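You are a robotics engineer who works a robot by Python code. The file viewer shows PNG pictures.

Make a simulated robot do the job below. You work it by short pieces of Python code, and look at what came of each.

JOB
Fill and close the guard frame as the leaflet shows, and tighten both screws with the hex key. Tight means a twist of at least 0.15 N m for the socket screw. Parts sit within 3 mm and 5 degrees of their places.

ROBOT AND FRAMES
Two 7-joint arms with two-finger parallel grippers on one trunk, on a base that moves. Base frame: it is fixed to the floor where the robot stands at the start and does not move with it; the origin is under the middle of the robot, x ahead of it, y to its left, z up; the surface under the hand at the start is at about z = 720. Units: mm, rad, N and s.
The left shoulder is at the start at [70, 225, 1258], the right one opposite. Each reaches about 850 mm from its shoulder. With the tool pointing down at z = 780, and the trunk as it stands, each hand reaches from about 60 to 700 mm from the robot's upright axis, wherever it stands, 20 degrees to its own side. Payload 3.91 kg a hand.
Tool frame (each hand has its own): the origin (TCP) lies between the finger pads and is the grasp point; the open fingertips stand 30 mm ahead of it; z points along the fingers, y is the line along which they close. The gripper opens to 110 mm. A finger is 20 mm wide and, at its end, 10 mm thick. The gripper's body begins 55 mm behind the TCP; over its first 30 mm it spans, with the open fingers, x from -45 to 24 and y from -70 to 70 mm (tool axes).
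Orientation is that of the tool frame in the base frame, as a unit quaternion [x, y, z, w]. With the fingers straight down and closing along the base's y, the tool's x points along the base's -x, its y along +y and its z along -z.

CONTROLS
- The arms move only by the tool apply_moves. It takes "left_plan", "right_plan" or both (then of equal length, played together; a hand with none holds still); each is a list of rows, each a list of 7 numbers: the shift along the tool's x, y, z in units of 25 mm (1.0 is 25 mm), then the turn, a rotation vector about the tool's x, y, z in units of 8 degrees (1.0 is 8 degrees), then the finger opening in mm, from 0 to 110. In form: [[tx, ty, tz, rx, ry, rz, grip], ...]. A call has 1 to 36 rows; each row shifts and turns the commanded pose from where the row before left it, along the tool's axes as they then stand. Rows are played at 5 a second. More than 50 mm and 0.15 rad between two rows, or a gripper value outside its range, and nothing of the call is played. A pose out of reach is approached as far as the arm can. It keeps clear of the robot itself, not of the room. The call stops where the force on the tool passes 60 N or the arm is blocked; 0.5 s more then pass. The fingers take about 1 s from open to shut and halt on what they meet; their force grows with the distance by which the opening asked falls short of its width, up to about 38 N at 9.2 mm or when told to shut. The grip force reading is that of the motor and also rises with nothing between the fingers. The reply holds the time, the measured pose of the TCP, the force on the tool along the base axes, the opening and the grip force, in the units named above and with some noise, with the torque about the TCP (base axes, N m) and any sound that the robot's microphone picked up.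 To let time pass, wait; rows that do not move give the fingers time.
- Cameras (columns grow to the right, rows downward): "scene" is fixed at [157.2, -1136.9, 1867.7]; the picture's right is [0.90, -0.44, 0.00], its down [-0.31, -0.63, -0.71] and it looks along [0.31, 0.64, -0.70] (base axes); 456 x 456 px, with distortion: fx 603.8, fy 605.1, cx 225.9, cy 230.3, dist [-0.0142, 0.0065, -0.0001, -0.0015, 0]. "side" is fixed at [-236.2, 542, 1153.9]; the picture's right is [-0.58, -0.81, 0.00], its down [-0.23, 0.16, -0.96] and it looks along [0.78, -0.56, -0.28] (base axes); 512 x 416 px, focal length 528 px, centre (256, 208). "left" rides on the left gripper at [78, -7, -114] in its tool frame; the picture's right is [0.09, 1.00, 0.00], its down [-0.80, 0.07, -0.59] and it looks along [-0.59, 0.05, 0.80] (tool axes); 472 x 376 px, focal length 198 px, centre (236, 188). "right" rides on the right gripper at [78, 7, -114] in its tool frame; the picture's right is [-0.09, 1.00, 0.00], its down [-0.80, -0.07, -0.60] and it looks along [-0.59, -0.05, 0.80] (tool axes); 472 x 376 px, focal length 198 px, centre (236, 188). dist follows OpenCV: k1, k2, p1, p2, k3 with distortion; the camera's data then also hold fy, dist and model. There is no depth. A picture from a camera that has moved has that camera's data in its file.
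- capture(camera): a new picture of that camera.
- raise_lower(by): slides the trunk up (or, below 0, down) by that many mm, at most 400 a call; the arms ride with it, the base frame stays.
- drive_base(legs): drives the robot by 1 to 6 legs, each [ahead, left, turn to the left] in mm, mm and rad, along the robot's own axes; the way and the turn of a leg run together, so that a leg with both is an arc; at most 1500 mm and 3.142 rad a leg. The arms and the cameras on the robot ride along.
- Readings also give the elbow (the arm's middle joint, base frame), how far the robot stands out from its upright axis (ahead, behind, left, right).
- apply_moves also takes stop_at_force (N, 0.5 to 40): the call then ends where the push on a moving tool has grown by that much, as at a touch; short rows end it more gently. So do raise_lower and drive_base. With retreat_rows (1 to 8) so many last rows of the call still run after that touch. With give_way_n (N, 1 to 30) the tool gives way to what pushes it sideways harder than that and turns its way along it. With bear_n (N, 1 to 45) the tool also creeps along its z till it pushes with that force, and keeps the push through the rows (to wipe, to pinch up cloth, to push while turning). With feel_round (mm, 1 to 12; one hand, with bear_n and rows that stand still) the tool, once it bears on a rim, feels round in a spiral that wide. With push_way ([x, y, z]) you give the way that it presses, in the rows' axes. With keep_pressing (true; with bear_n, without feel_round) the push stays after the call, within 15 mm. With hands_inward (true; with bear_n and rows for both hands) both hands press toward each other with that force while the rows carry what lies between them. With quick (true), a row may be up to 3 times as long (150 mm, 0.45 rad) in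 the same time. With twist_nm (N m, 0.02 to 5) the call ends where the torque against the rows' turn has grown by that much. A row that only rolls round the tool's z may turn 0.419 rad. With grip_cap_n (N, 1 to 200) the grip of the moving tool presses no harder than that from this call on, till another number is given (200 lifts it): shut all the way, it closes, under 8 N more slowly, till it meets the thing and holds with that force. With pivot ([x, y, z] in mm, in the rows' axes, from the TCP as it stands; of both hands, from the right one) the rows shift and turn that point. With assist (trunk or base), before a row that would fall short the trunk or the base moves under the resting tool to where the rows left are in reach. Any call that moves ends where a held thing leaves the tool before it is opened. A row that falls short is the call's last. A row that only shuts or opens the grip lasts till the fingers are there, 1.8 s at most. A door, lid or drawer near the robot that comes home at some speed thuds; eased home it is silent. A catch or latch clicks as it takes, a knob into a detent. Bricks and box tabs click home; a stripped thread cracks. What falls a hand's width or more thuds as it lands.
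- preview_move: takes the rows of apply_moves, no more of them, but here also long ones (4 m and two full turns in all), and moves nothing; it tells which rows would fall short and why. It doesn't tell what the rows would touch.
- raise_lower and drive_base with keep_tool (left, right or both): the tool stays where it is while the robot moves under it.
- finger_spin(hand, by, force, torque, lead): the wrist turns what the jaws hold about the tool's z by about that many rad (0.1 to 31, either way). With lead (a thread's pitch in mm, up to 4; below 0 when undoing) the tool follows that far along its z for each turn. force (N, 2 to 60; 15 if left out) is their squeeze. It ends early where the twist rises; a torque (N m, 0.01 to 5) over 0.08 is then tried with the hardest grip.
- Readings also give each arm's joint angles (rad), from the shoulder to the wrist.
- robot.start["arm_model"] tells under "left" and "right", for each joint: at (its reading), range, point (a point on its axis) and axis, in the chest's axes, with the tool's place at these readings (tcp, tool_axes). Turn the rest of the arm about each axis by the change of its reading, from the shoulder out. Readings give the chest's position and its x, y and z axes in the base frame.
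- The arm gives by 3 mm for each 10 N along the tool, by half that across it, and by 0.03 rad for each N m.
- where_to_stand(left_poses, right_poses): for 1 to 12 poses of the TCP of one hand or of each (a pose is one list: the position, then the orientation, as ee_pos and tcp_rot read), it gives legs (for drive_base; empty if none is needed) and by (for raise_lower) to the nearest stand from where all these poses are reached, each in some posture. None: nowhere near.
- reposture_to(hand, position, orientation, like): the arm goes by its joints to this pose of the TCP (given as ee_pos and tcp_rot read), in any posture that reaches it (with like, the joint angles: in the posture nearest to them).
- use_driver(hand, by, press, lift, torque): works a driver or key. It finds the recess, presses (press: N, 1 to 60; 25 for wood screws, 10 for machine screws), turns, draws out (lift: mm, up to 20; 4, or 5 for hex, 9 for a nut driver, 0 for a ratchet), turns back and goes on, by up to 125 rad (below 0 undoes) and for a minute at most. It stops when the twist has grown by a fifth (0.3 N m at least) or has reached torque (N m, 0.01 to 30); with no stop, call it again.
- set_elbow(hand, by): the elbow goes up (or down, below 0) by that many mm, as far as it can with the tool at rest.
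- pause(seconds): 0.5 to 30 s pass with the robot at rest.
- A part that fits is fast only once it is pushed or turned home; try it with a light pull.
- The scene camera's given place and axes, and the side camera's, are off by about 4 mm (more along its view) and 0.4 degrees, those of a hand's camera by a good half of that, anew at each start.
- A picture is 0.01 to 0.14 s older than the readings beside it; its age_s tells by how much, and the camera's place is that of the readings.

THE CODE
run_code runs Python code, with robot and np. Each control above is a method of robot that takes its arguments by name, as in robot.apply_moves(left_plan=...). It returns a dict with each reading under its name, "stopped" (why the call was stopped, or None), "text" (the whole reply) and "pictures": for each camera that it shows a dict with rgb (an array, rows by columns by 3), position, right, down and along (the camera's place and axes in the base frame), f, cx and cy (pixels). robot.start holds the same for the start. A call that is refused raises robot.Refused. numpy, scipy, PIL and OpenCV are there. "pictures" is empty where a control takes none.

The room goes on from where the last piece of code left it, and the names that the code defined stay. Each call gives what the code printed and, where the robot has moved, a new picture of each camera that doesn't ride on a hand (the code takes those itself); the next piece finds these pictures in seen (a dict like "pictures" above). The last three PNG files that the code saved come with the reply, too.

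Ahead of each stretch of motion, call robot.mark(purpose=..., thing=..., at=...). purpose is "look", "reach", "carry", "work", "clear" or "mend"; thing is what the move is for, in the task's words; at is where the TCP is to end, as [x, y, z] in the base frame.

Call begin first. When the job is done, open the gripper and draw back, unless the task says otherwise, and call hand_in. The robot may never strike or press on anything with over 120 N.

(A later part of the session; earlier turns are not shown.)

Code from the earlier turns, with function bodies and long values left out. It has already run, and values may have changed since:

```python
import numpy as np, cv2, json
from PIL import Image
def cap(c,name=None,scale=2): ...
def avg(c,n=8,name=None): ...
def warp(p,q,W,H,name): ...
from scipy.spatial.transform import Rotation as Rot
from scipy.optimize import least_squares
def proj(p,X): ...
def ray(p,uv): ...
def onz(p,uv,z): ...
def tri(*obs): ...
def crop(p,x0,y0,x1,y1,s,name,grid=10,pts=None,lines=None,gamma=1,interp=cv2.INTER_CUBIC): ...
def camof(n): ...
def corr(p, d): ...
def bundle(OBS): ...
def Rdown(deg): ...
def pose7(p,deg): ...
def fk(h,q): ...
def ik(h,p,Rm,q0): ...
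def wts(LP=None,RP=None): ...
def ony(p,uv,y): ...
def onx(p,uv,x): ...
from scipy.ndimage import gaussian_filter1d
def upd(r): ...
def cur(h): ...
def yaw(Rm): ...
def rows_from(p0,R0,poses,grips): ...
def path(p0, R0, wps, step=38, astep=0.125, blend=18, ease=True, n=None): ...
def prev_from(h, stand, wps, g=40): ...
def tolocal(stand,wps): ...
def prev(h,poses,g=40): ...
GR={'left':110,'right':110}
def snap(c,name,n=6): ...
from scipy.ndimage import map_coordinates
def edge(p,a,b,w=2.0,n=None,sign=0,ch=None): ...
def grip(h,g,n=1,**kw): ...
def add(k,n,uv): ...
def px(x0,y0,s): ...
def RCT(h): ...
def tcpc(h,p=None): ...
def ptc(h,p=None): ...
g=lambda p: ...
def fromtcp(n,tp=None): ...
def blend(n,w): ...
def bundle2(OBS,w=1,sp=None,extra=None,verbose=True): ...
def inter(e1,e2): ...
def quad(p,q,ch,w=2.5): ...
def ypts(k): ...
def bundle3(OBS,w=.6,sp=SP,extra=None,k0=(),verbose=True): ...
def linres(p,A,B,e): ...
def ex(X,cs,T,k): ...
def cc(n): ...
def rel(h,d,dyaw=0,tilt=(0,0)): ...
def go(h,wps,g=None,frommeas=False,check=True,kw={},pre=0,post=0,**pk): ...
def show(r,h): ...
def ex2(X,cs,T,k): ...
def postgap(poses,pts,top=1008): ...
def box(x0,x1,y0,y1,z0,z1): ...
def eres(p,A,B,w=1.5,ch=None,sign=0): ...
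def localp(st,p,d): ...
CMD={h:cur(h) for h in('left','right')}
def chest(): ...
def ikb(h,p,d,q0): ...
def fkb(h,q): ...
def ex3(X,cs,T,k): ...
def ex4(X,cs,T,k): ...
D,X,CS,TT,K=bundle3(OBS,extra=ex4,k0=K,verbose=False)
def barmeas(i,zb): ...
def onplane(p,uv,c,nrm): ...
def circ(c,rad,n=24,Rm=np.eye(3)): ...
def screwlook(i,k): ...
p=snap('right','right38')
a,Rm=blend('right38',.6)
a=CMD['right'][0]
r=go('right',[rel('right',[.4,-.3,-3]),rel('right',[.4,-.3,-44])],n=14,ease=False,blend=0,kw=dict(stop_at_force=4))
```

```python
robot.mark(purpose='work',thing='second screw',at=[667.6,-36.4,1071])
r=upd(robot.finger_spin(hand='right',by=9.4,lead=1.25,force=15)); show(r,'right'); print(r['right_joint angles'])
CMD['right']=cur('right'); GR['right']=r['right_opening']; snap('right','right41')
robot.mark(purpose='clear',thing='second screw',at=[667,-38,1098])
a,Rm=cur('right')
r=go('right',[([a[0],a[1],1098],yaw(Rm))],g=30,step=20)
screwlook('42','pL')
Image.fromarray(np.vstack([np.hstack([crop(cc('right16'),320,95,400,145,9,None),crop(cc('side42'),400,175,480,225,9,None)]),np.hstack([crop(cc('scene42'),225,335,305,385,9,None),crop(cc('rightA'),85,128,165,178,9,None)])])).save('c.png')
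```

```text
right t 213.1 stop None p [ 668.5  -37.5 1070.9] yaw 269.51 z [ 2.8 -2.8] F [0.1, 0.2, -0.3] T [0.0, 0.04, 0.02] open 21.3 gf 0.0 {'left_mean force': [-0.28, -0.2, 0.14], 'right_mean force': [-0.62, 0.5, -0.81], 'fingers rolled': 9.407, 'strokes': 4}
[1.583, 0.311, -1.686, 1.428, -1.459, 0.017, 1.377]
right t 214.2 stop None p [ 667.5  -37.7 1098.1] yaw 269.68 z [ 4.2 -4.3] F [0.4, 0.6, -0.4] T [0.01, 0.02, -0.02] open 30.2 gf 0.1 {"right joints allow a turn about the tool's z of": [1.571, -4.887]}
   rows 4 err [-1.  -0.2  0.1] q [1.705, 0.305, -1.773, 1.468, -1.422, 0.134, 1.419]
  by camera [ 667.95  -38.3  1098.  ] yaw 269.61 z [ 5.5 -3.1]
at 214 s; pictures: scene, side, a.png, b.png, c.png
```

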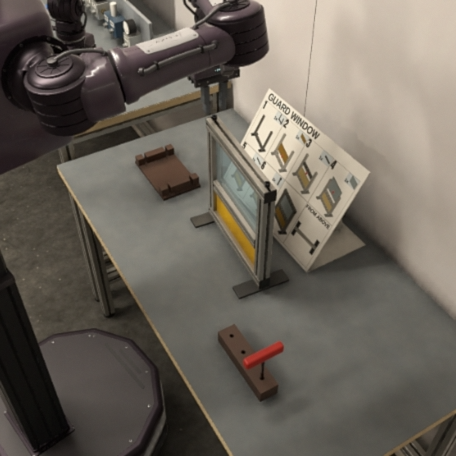

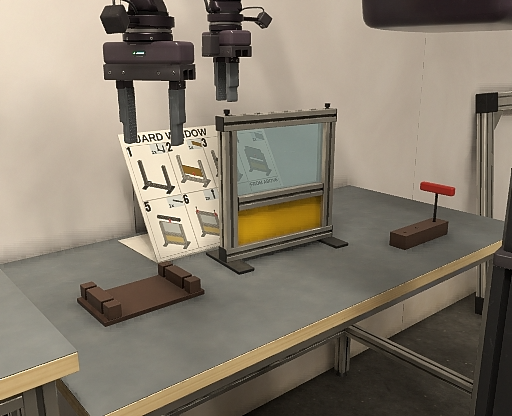

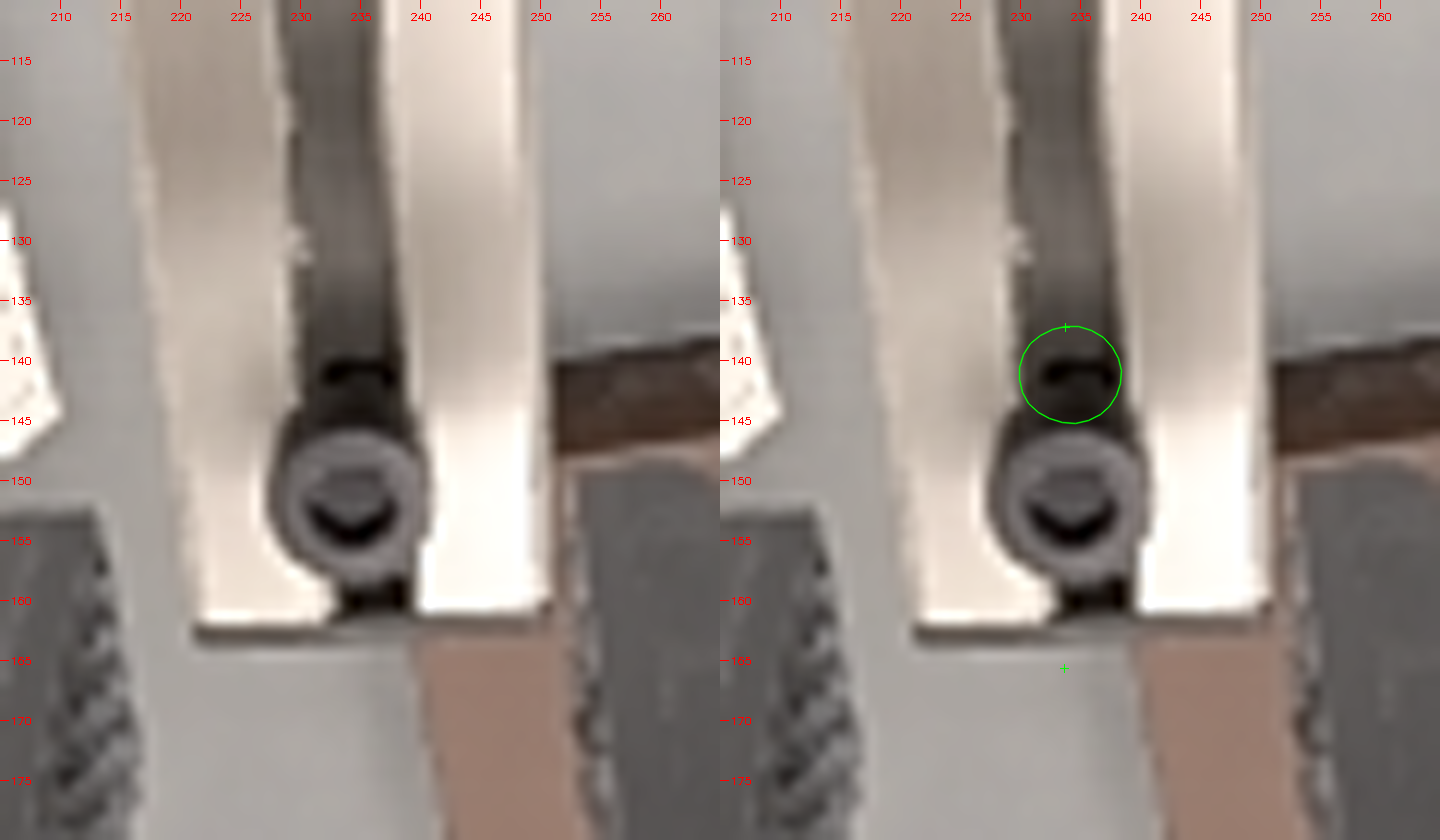

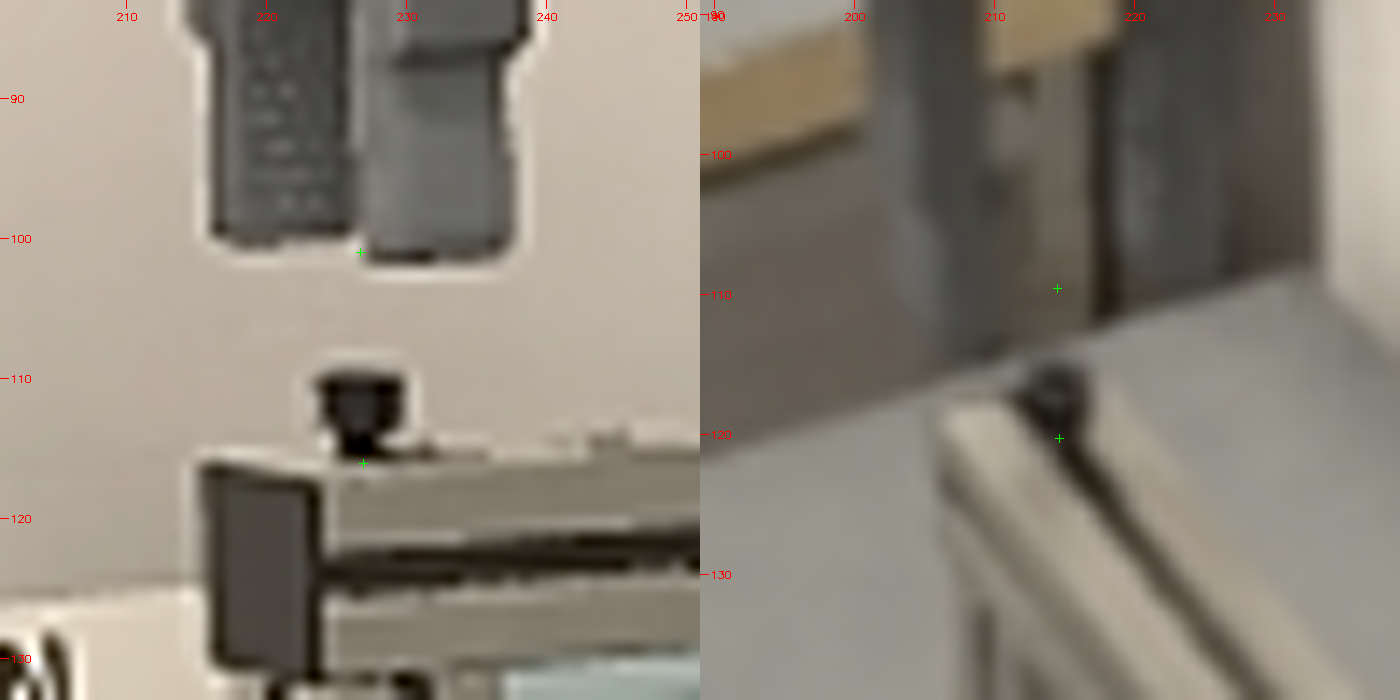

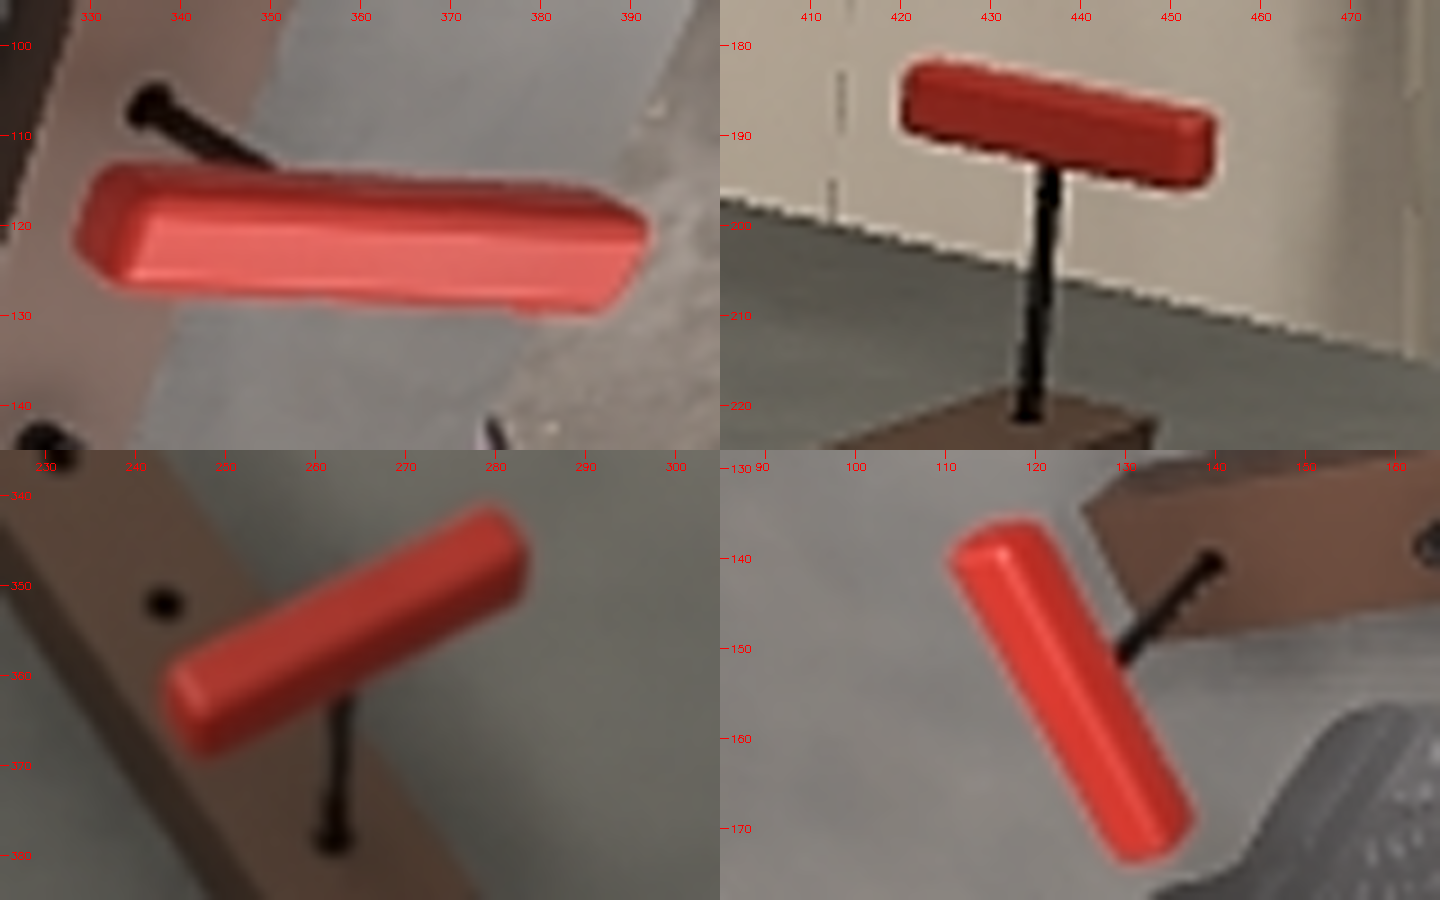

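```python
ang=np.linspace(0,2*np.pi,36,endpoint=False); DIRS=np.c_[np.cos(ang),np.sin(ang)]
def redhull(p,c):
    u,v=proj(p,c).astype(int); W=110; x0,y0=max(0,u-W),max(0,v-W)
    im=p['rgb'][y0:v+W,x0:u+W].astype(np.float32); s=im[...,0]-im[...,1]*1.1
    g=cv2.resize(im,None,fx=6,fy=6,interpolation=cv2.INTER_LINEAR); m=((g[...,0]-g[...,1])/(g[...,0]+g[...,1]+25)>.24)&(g[...,0]>85)
    n,l,st,_=cv2.connectedComponentsWithStats(m.astype(np.uint8)); k=1+np.argmax(st[1:,4]); yy,xx=np.nonzero(l==k)
    return (np.c_[x0+(xx+.5)/6,y0+(yy+.5)/6]@DIRS.T).max(0)
sph=np.random.RandomState(0).randn(300,3); sph/=np.linalg.norm(sph,axis=1)[:,None]
def hpts(k):
    cor=np.array([[a,b,c] for a in(-1,1) for b in(-1,1) for c in(-1,1)])*(k[6:9]-4)
    return (cor[:,None]+4*sph).reshape(-1,3)@Rot.from_euler('xyz',k[3:6]).as_matrix().T+k[:3]
def fithandle(names,k0,fix=None):
    Hs={n:redhull(cc(n),k0[:3]) for n in names}; cs={n:cc(n) for n in names}
    def res(k):
        Q=hpts(k); r=[((proj(cs[n],Q)@DIRS.T).max(0)+k[9+i]-Hs[n]) for i,n in enumerate(names)]+[k[9:]*3]
        if fix is not None: r.append((k[6:9]-fix)*10)
        return np.concatenate(r)
    s=least_squares(res,np.r_[k0[:9],np.zeros(len(names))],loss='soft_l1',f_scale=.5); print('rms',np.std(s.fun)); return s.x
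KH=fithandle(['right16','side42','scene42','rightA','right4','right5'],np.array([525.7,-557,830,0,0,0.05,42,8,10]))
print(KH,np.degrees(KH[3:6]))
```

```text
rms 0.2819211182361739
[ 525.38 -556.36  839.48    0.01   -0.      0.06   44.13    8.52   10.47    0.01   -0.28    0.05   -0.08    0.09    0.18] [ 0.74 -0.27  3.66]
at 214 s; pictures: none, as the robot has not moved
```

```python
robot.mark(purpose='reach',thing='hex key',at=[525.6,-556.3,840])
W=[([600,-110,1095],280),([540,-430,990],345),([525.6,-556.0,950],363.7),([525.6,-556.0,900],363.7)]
ps=path(*CMD['right'],W,blend=14)
print(prev('right',ps+tolocal(None,[([525.6,-556,840],363.7),([525.6,-556,890],363.7),([570,-380,1060],360),([620,-290,1185],360),([662,-307,1185],360),([662,-307,1160],360)])))
r=go('right',W,blend=14,post=1,g=36)
ptc('right'); p=snap('right','right43'); snap('scene','scene43'); snap('side','side43')
a,Rm=blend('right43',.6)
crop(p,170,60,300,220,7,'a',lines=box(-44,44,-8.5,8.5,a[2]-850,a[2]-829)@Rm.T+a);
```

```text
every row is in reach
right t 219.3 stop None p [ 526.4 -554.9  897.2] yaw 4.13 z [1.9 4.1] F [0.1, -0.2, -0.1] T [-0.01, -0.04, 0.01] open 36.0 gf 0.0 {"right joints allow a turn about the tool's z of": [4.538, -1.571]}
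   rows 20 err [ 0.8  1.1 -2.8] q [1.422, 1.731, -2.194, 1.763, -0.803, -0.106, -1.41]
  by camera [ 527.35 -555.79  898.45] yaw 3.96 z [2.1 5.2]
at 219 s; pictures: scene, side, a.png
```

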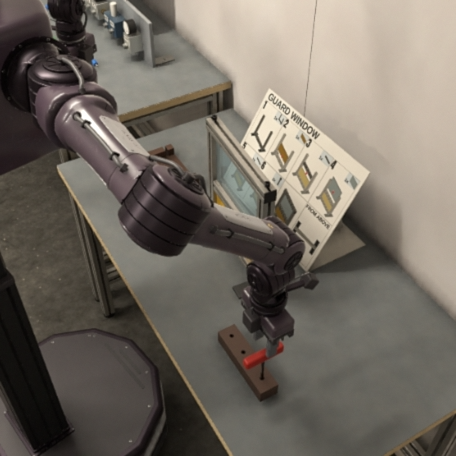

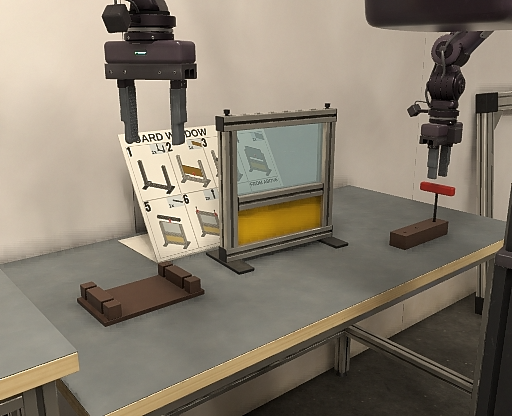

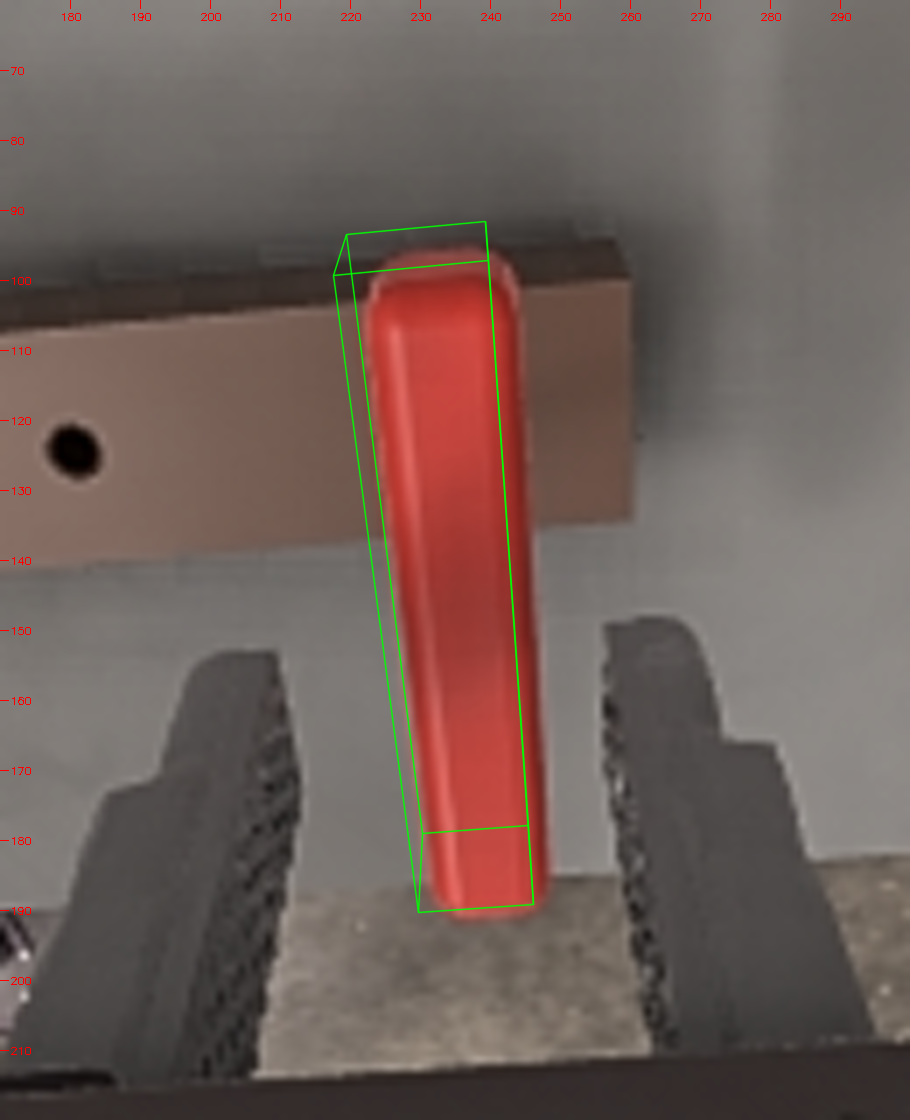

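```python
def fit1(n,k):
    H=redhull(cc(n),k[:3]); p=cc(n)
    def mk(v): q=k[:9].copy(); q[0],q[1],q[5]=v[:3]; return q
    s=least_squares(lambda v:np.r_[(proj(p,hpts(mk(v)))@DIRS.T).max(0)+v[3]-H,v[3]*2],[k[0],k[1],k[5],0],loss='soft_l1',f_scale=.5)
    a,Rm=blend(n,.6); q=mk(s.x); print(n,'handle',q[:3],np.degrees(q[5]),'in tool',Rm.T@(q[:3]-a),'dyaw',np.degrees(q[5])-yaw(Rm),'rms',np.std(s.fun)); return q,a
q,a=fit1('right43',KH)
d=q[:3]-a; print(d)
r=go('right',[([525.1,-557.3,880],363.4),([525.1,-557.3,841],363.4)],step=22,post=1,blend=4,g=32)
ptc('right'); p=snap('right','right44'); snap('scene','scene44'); snap('side','side44')
a,Rm=blend('right44',.6)
Q=hpts(np.r_[a[:2],839.5,0,0,np.radians(yaw(Rm)),KH[6:9]]); uv=proj(p,Q); hull=cv2.convexHull(uv.astype(np.float32),returnPoints=False)[:,0]
crop(p,170,90,300,225,8,'a',lines=list(zip(Q[hull],Q[np.roll(hull,1)])));
```

```text
right43 handle [ 524.1  -557.59  839.48] 3.882539410400428 in tool [-2.97  2.39 58.2 ] dyaw -0.1760521528673733 rms 0.2533670416167579
[ -2.68  -2.33 -58.22]
right t 220.5 stop None p [ 527.2 -556.7  839.7] yaw 3.55 z [3.9 4.1] F [-0.4, 0.2, 0.3] T [-0.06, 0.0, 0.0] open 31.9 gf 0.0 {"right joints allow a turn about the tool's z of": [4.189, -1.571]}
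   rows 6 err [ 2.1  0.6 -1.3] q [1.302, 1.534, -2.314, 1.621, -0.553, -0.052, -1.319]
  by camera [ 528.41 -556.25  841.47] yaw 3.53 z [4.2 1.3]
at 221 s; pictures: scene, side, a.png
```

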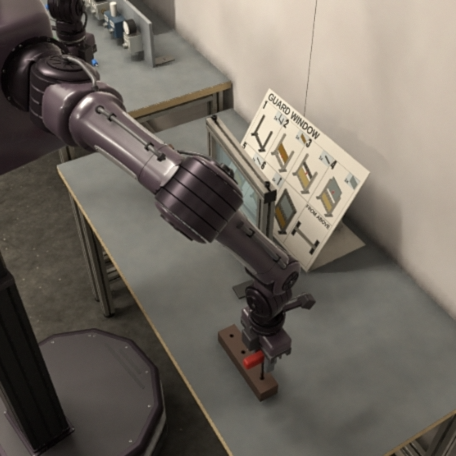

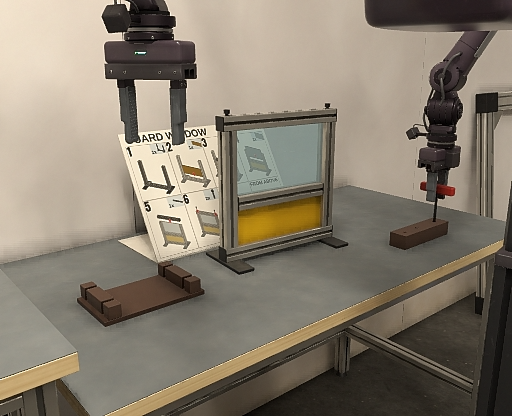

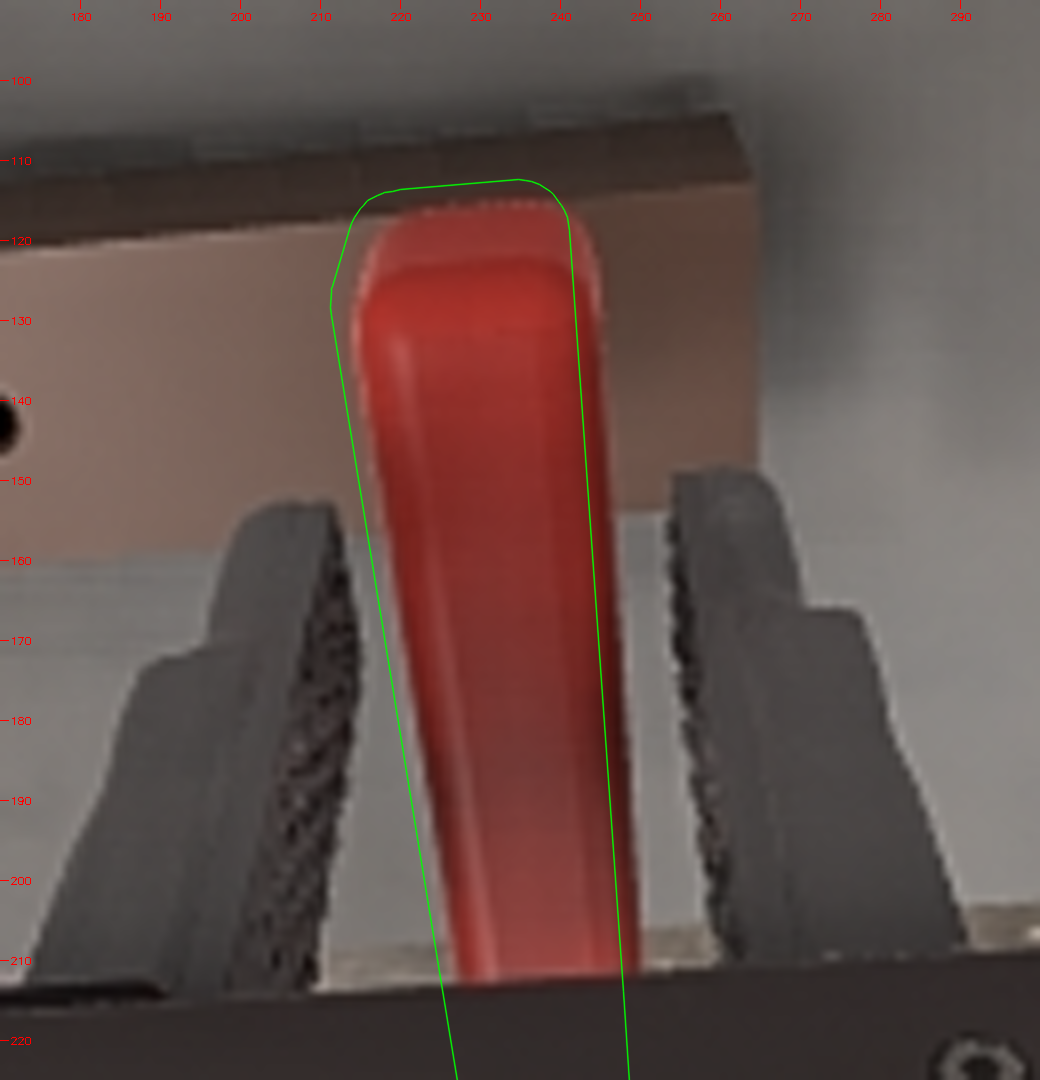

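```python
ims=[]
for n,sg in (('side44',-1),('scene44',1)):
    p=cc(n); u,v=proj(p,a).astype(int)
    ln=np.vstack([box(-10,10,sg*16,sg*26,0,30)@Rm.T+a,[[a+Rm@[0,0,30],a+Rm@[0,0,86]]]])
    ims.append(np.hstack([crop(p,u-24,v-14,u+24,v+36,13,None,gamma=.7),crop(p,u-24,v-14,u+24,v+36,13,None,gamma=.7,lines=ln)]))
Image.fromarray(np.vstack(ims)).save('a.png')
```

```text
at 221 s; pictures: a.png
```

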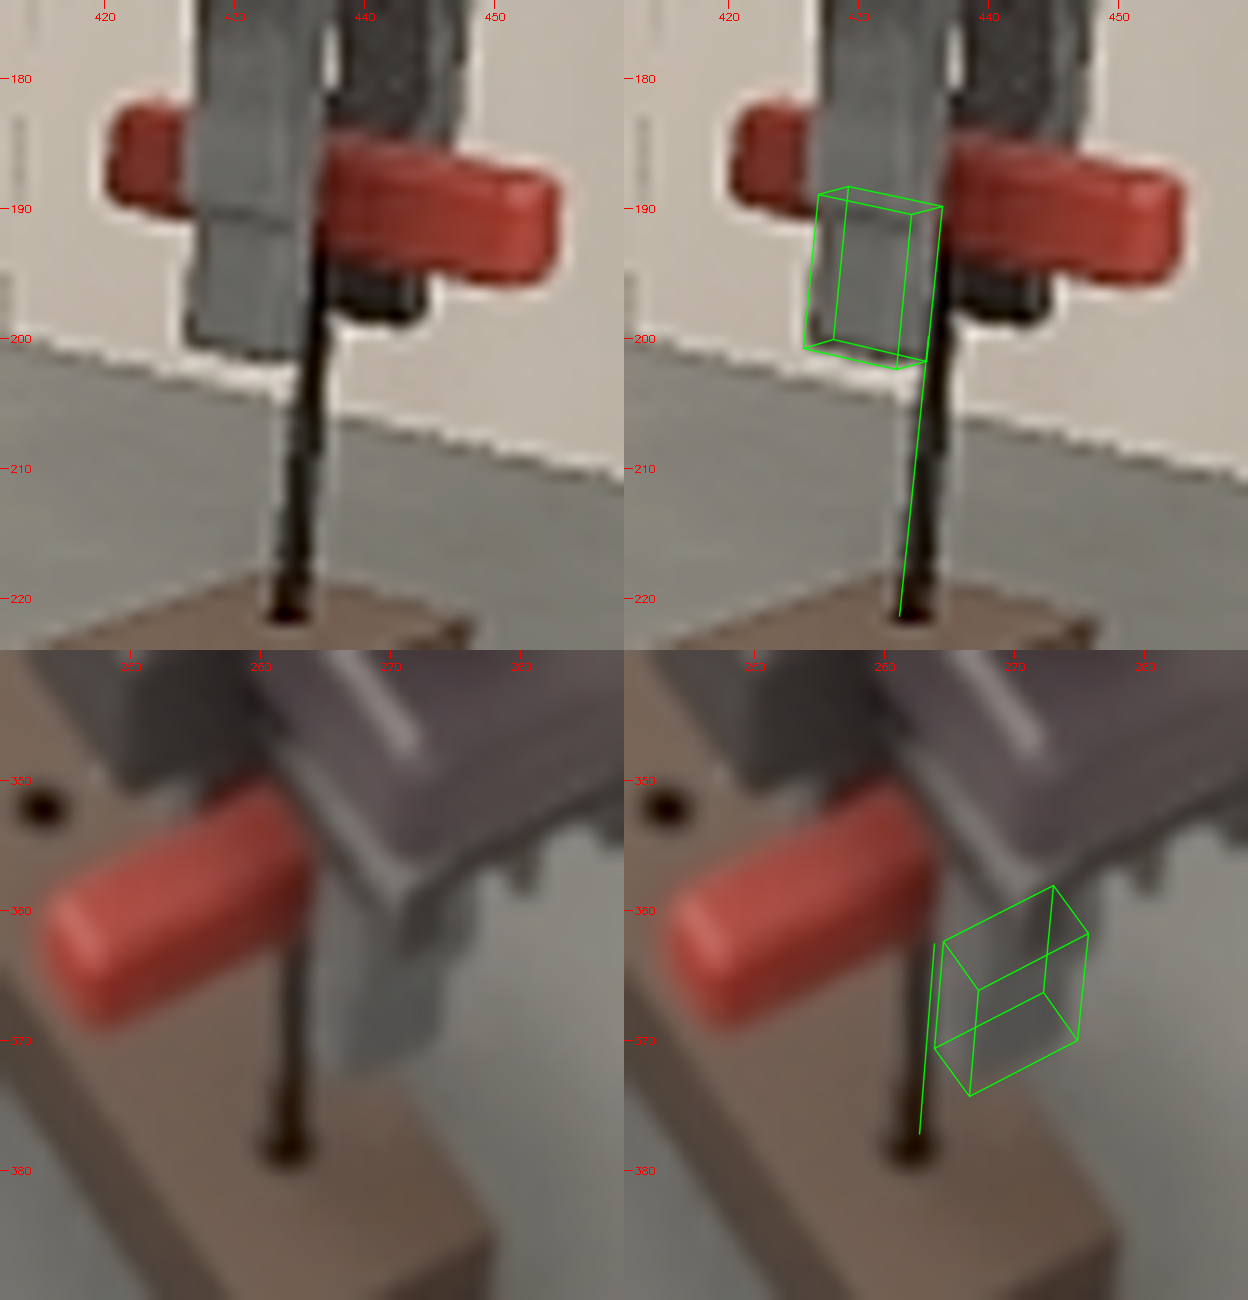

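```python
r=go('right',[rel('right',[-1.8,-1.5,0],0,(.002,.002))],n=2,post=1,ease=False)
ptc('right'); p=snap('right','right45')
a,Rm=blend('right45',.6)
Q=hpts(np.r_[a[:2],839.5,0,0,np.radians(yaw(Rm)),KH[6:9]]); uv=proj(p,Q); hull=cv2.convexHull(uv.astype(np.float32),returnPoints=False)[:,0]
crop(p,170,90,300,225,8,'a',lines=list(zip(Q[hull],Q[np.roll(hull,1)]))); print(CMD['right'][1][:,2]*1000)
```

```text
right t 221.3 stop None p [ 525.6 -557.5  841. ] yaw 3.55 z [5.9 2.2] F [0.5, 0.6, 0.8] T [0.03, -0.02, 0.02] open 31.9 gf 0.0 {"right joints allow a turn about the tool's z of": [4.189, -1.571]}
   rows 3 err [2.3 1.3 0. ] q [1.299, 1.538, -2.314, 1.62, -0.55, -0.051, -1.325]
  by camera [ 526.66 -559.15  840.54] yaw 3.55 z [4.6 1.5]
[    2.     2. -1000.]
at 221 s; pictures: scene, side, a.png
```

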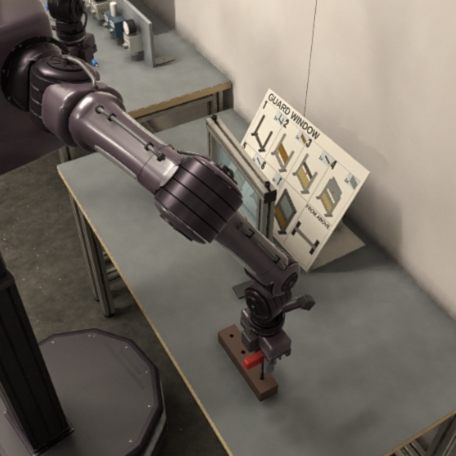

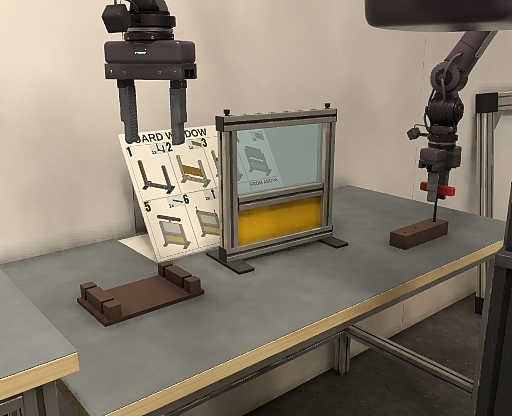

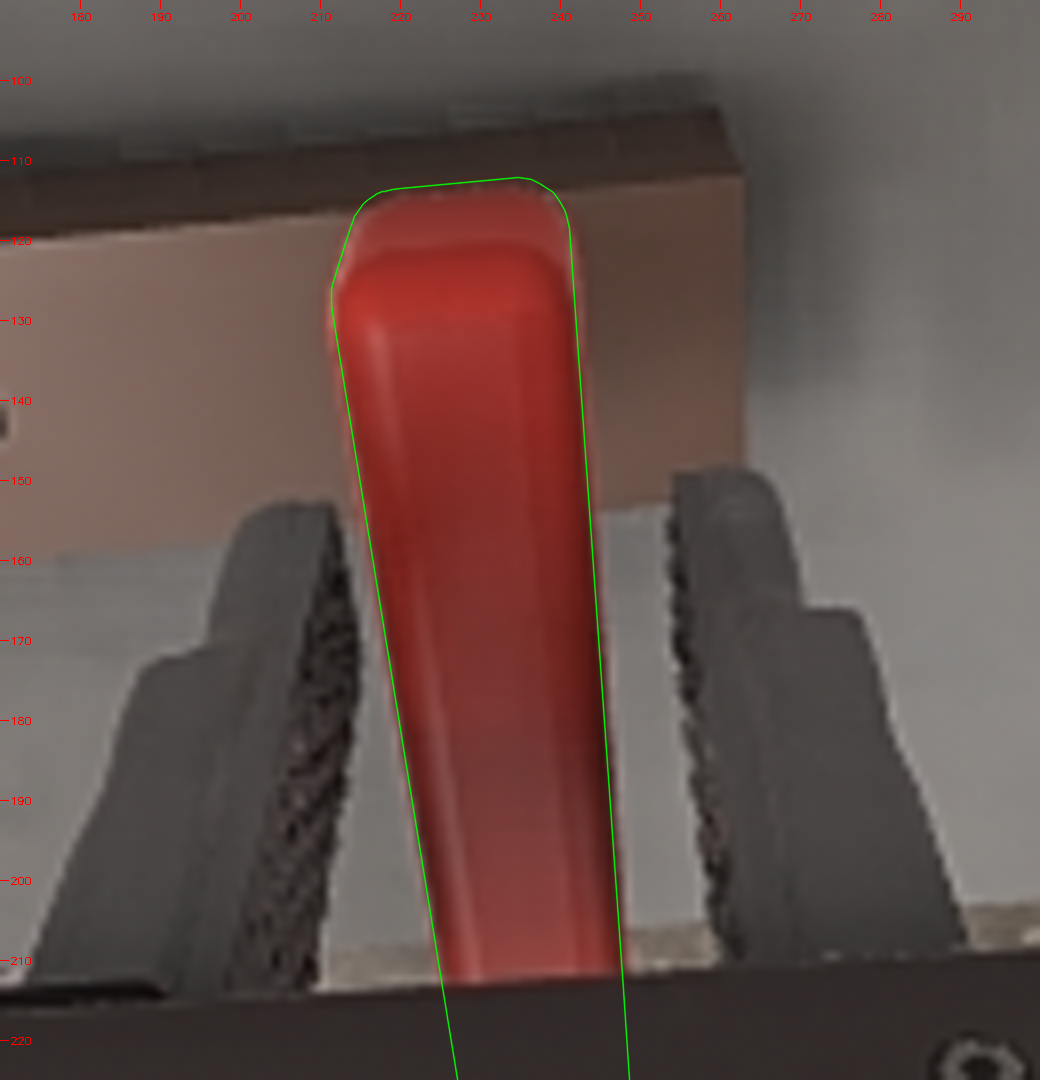

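```python
r=grip('right',0); ptc('right'); snap('right','right46')
assert 14<r['right_opening']<20
KEYHOME=(CMD['right'],cur('right'),blend('right46',.6))
robot.mark(purpose='carry',thing='hex key',at=[662,-306.5,1173])
r=go('right',[rel('right',[0,0,46])],step=12,post=1)
ptc('right'); snap('right','right47'); snap('scene','scene47'); snap('side','side47')
a,Rm=blend('right47',.6); ims=[]
for n in ('side47','scene47'):
    p=cc(n); u,v=proj(p,a+Rm@[0,0,90]).astype(int)
    ims.append(crop(p,u-20,v-28,u+20,v+28,17,None,gamma=.7,grid=5,pts=[a+Rm@[0,0,z] for z in(60,110,120)]))
Image.fromarray(np.hstack(ims)).save('a.png')
```

```text
right t 222.3 stop None p [ 525.8 -557.6  841.2] yaw 3.55 z [3.9 2.1] F [0.2, 0.5, 0.6] T [0.01, -0.02, -0.02] open 17.5 gf 38.0 {'left_mean force': [0.01, -0.08, 0.01], 'right_mean force': [0.21, -0.29, -0.15], "right joints allow a turn about the tool's z of": [4.189, -1.571]}
  by camera [ 526.83 -559.2   840.73] yaw 3.54 z [3.5 1.8]
right t 224.0 stop None p [ 524.8 -557.8  885.3] yaw 3.55 z [3.9 2.1] F [-1.0, -0.2, -0.1] T [0.01, 0.03, -0.02] open 17.5 gf 37.9 {"right joints allow a turn about the tool's z of": [4.363, -1.571]}
   rows 7 err [ 1.5  1.  -1.7] q [1.271, 1.691, -2.112, 1.74, -0.728, -0.089, -1.384]
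  by camera [ 525.86 -558.58  886.48] yaw 3.61 z [2.9 2. ]
at 224 s; pictures: scene, side, a.png
```

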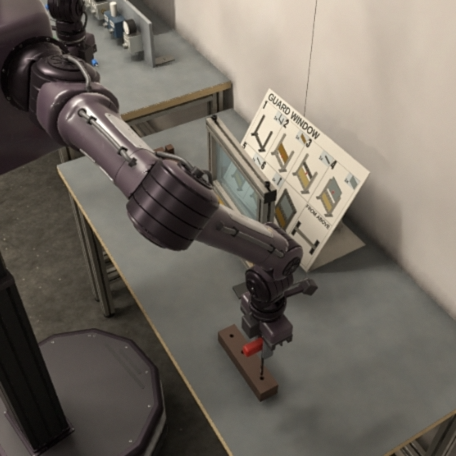

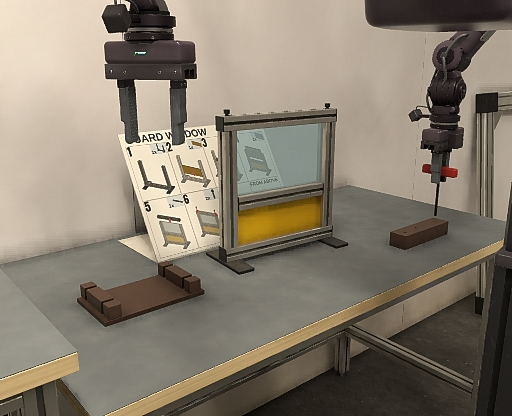

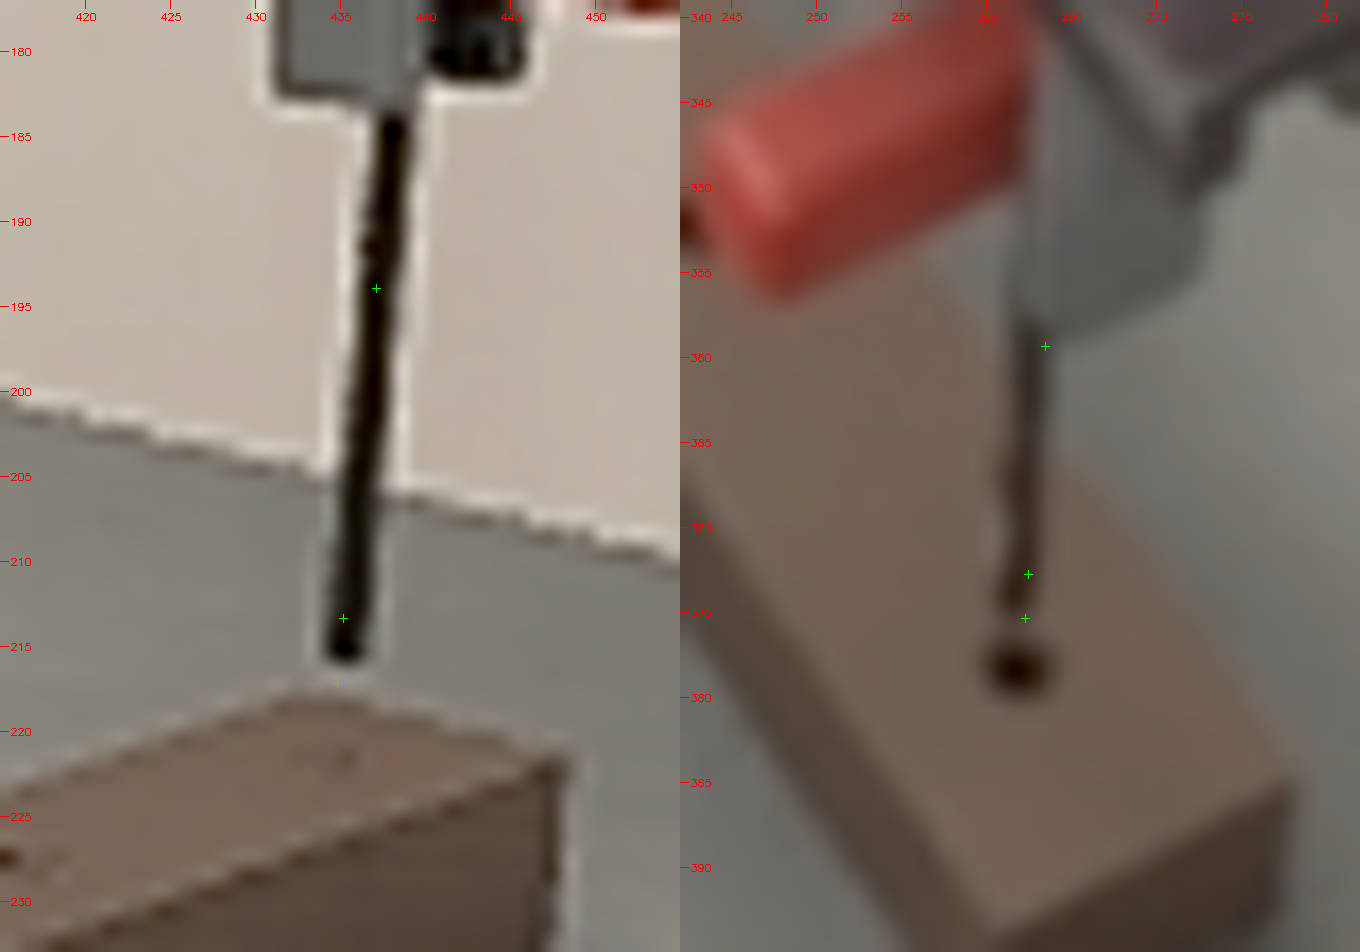

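```python
r=upd(robot.raise_lower(by=65)); show(r,'right'); CMD['right']=(CMD['right'][0]+[0,0,65],CMD['right'][1]); CMD['left']=cur('left')
r=go('right',[([590,-400,1160],335),([661.5,-306.6,1192],320),([661.5,-306.6,1172.5],320)],blend=8,post=2)
def keylook(i,k,zh):
    ptc('right'); snap('right','right'+i); snap('side','side'+i); snap('scene','scene'+i)
    a,Rm=blend('right'+i,.6); ims=[]; print('tip by readings',a+Rm@[0,0,116.5])
    for n in('side'+i,'scene'+i):
        p=cc(n); u,v=proj(p,X[k]+[0,0,60]).astype(int); ims.append(crop(p,u-20,v-25,u+20,v+25,17,None,pts=[np.r_[X[k][:2],z] for z in(1037.4,zh,1090)],gamma=.8,grid=5))
    Image.fromarray(np.hstack(ims)).save('b.png')
keylook('48','pR',1049.6)
crop(cc('right48'),170,90,300,225,7,'a');
```

```text
right t 225.4 stop None p [ 525.7 -558.8  949.9] yaw 3.55 z [3.9 2.1] F [0.0, -0.2, -0.5] T [0.01, -0.03, -0.02] open 17.5 gf 38.0 {}
right t 231.8 stop None p [ 660.1 -307.3 1173.1] yaw 320.12 z [2.7 7.5] F [0.7, 0.2, -0.9] T [0.0, 0.0, -0.01] open 17.5 gf 38.0 {'left_mean force': [0.14, 0.08, -0.07], 'right_mean force': [-0.06, -0.1, -0.65], "right joints allow a turn about the tool's z of": [2.793, -3.316]}
   rows 15 err [-1.4 -0.7  0.6] q [-0.691, 2.29, 0.419, 1.998, -0.972, 0.321, 0.302]
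  by camera [ 660.19 -307.88 1173.76] yaw 320.14 z [3.3 4.4]
tip by readings [ 660.48 -306.8  1056.87]
at 232 s; pictures: scene, side, b.png, a.png
```

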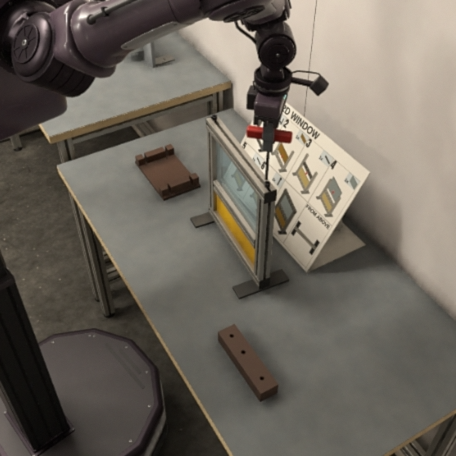

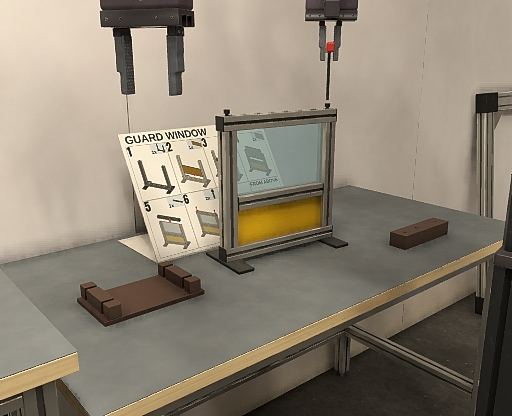

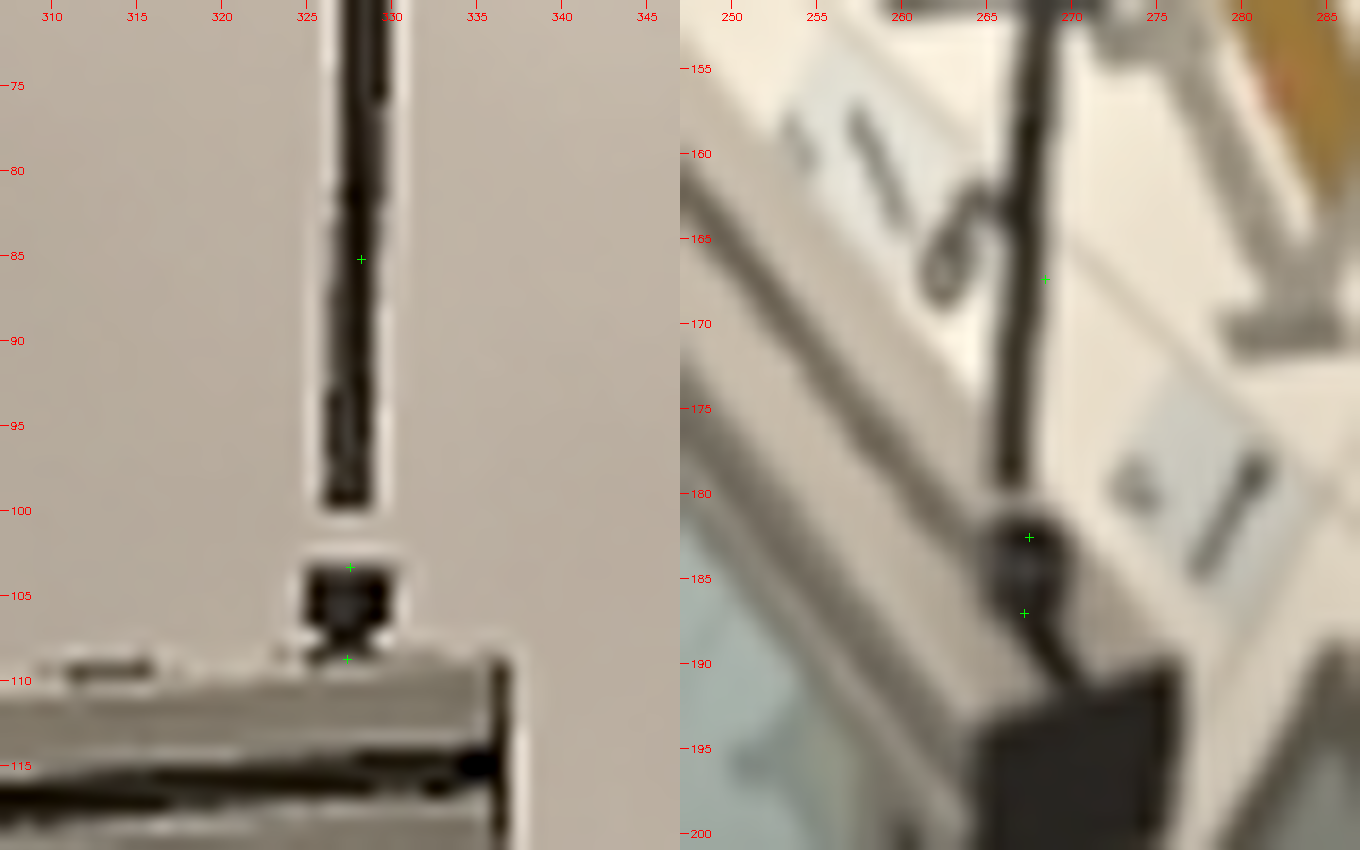

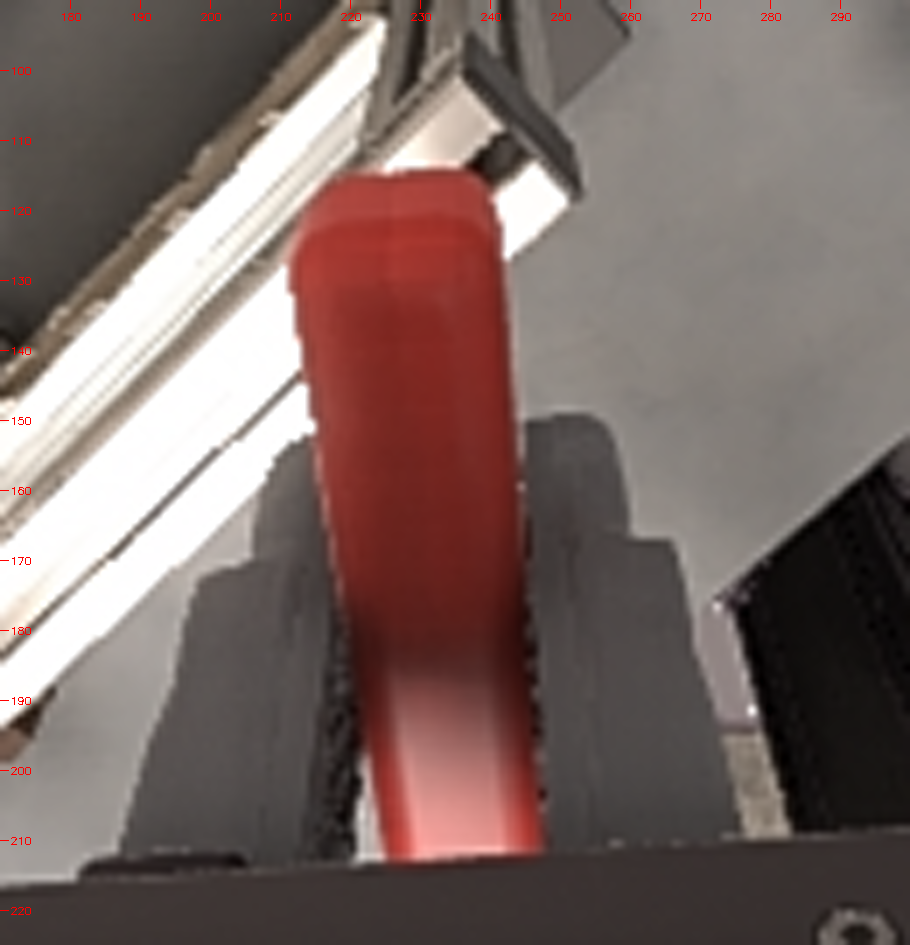

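```python
def centre(p,Xw,hw):
    u,v=proj(p,Xw); im=p['rgb'].astype(float).mean(2); o=np.arange(-hw,hw+.01,.1)
    vals=map_coordinates(im,[np.full(o.shape,v-.5),u+o-.5],order=1); i=np.argmin(gaussian_filter1d(vals,8)); lo=vals.min()
    tl,tr=(vals[:i+1].max()+lo)/2,(vals[i:].max()+lo)/2; j=i; k=i
    while j>0 and vals[j]<tl: j-=1
    while k<len(o)-1 and vals[k]<tr: k+=1
    return (o[j]+o[k])/2,o[k]-o[j]
def shaft(i,k,ztip,zh):
    c=X[k][:2]; out=[]; J=[]; H=[]
    zs=np.arange(ztip+5,ztip+68,1.5)
    for n in('side'+i,'scene'+i):
        p=cc(n); m=np.array([centre(p,np.r_[c,z],4.5) for z in zs])
        f=least_squares(lambda q:q[0]+q[1]*(zs-ztip)-m[:,0],[0,0],loss='soft_l1',f_scale=.1).x; out.append(f)
        b=np.r_[c,ztip]; J.append([(proj(p,b+e)-proj(p,b))[0] for e in np.eye(3)[:2]])
        H.append(np.mean([centre(p,np.r_[c,z],5)[0] for z in ((zh-2,zh-4) if 'side' in n else (zh,zh-2))]))
    out=np.array(out); Ji=np.linalg.inv(J)
    print('px',out[:,0],H,'tip',Ji@out[:,0],'head',Ji@H,'tip-head',Ji@(out[:,0]-H),'lean(z dir, mrad)',-1000*Ji@out[:,1])
shaft('48','pR',1056.9,1049.6)
```

```text
px [-0.44 -1.34] [np.float64(-0.025000000000017675), np.float64(0.19999999999998153)] tip [-1.6   2.87] head [ 0.34 -0.24] tip-head [-1.94  3.11] lean(z dir, mrad) [ 4.31 11.94]
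at 232 s; pictures: none, as the robot has not moved
```

```python
r=go('right',[rel('right',[2.1,-1.8,-1.5],0,(-.003,-.007))],n=2,post=2,ease=False)
keylook('49','pR',1049.6); shaft('49','pR',cur('right')[0][2]-116.5,1049.6)
```

```text
right t 232.6 stop None p [ 664.7 -309.9 1171.2] yaw 320.23 z [ 5.  -3.9] F [1.1, 0.0, -0.4] T [0.0, 0.01, 0.0] open 17.5 gf 38.4 {'left_mean force': [0.17, -0.1, -0.3], 'right_mean force': [0.16, 0.42, -0.61], "right joints allow a turn about the tool's z of": [2.793, -3.316]}
   rows 4 err [ 1.1 -1.5  0.2] q [-0.702, 2.302, 0.419, 1.988, -0.972, 0.316, 0.302]
  by camera [ 663.54 -310.09 1171.16] yaw 320.06 z [ 5.7 -6. ]
tip by readings [ 664.85 -310.53 1054.69]
px [-0.16  0.94] [np.float64(-0.025000000000017675), np.float64(0.17499999999998161)] tip [ 1.65 -1.05] head [ 0.3  -0.21] tip-head [ 1.35 -0.85] lean(z dir, mrad) [6.64 0.01]
at 233 s; pictures: scene, side, b.png
```

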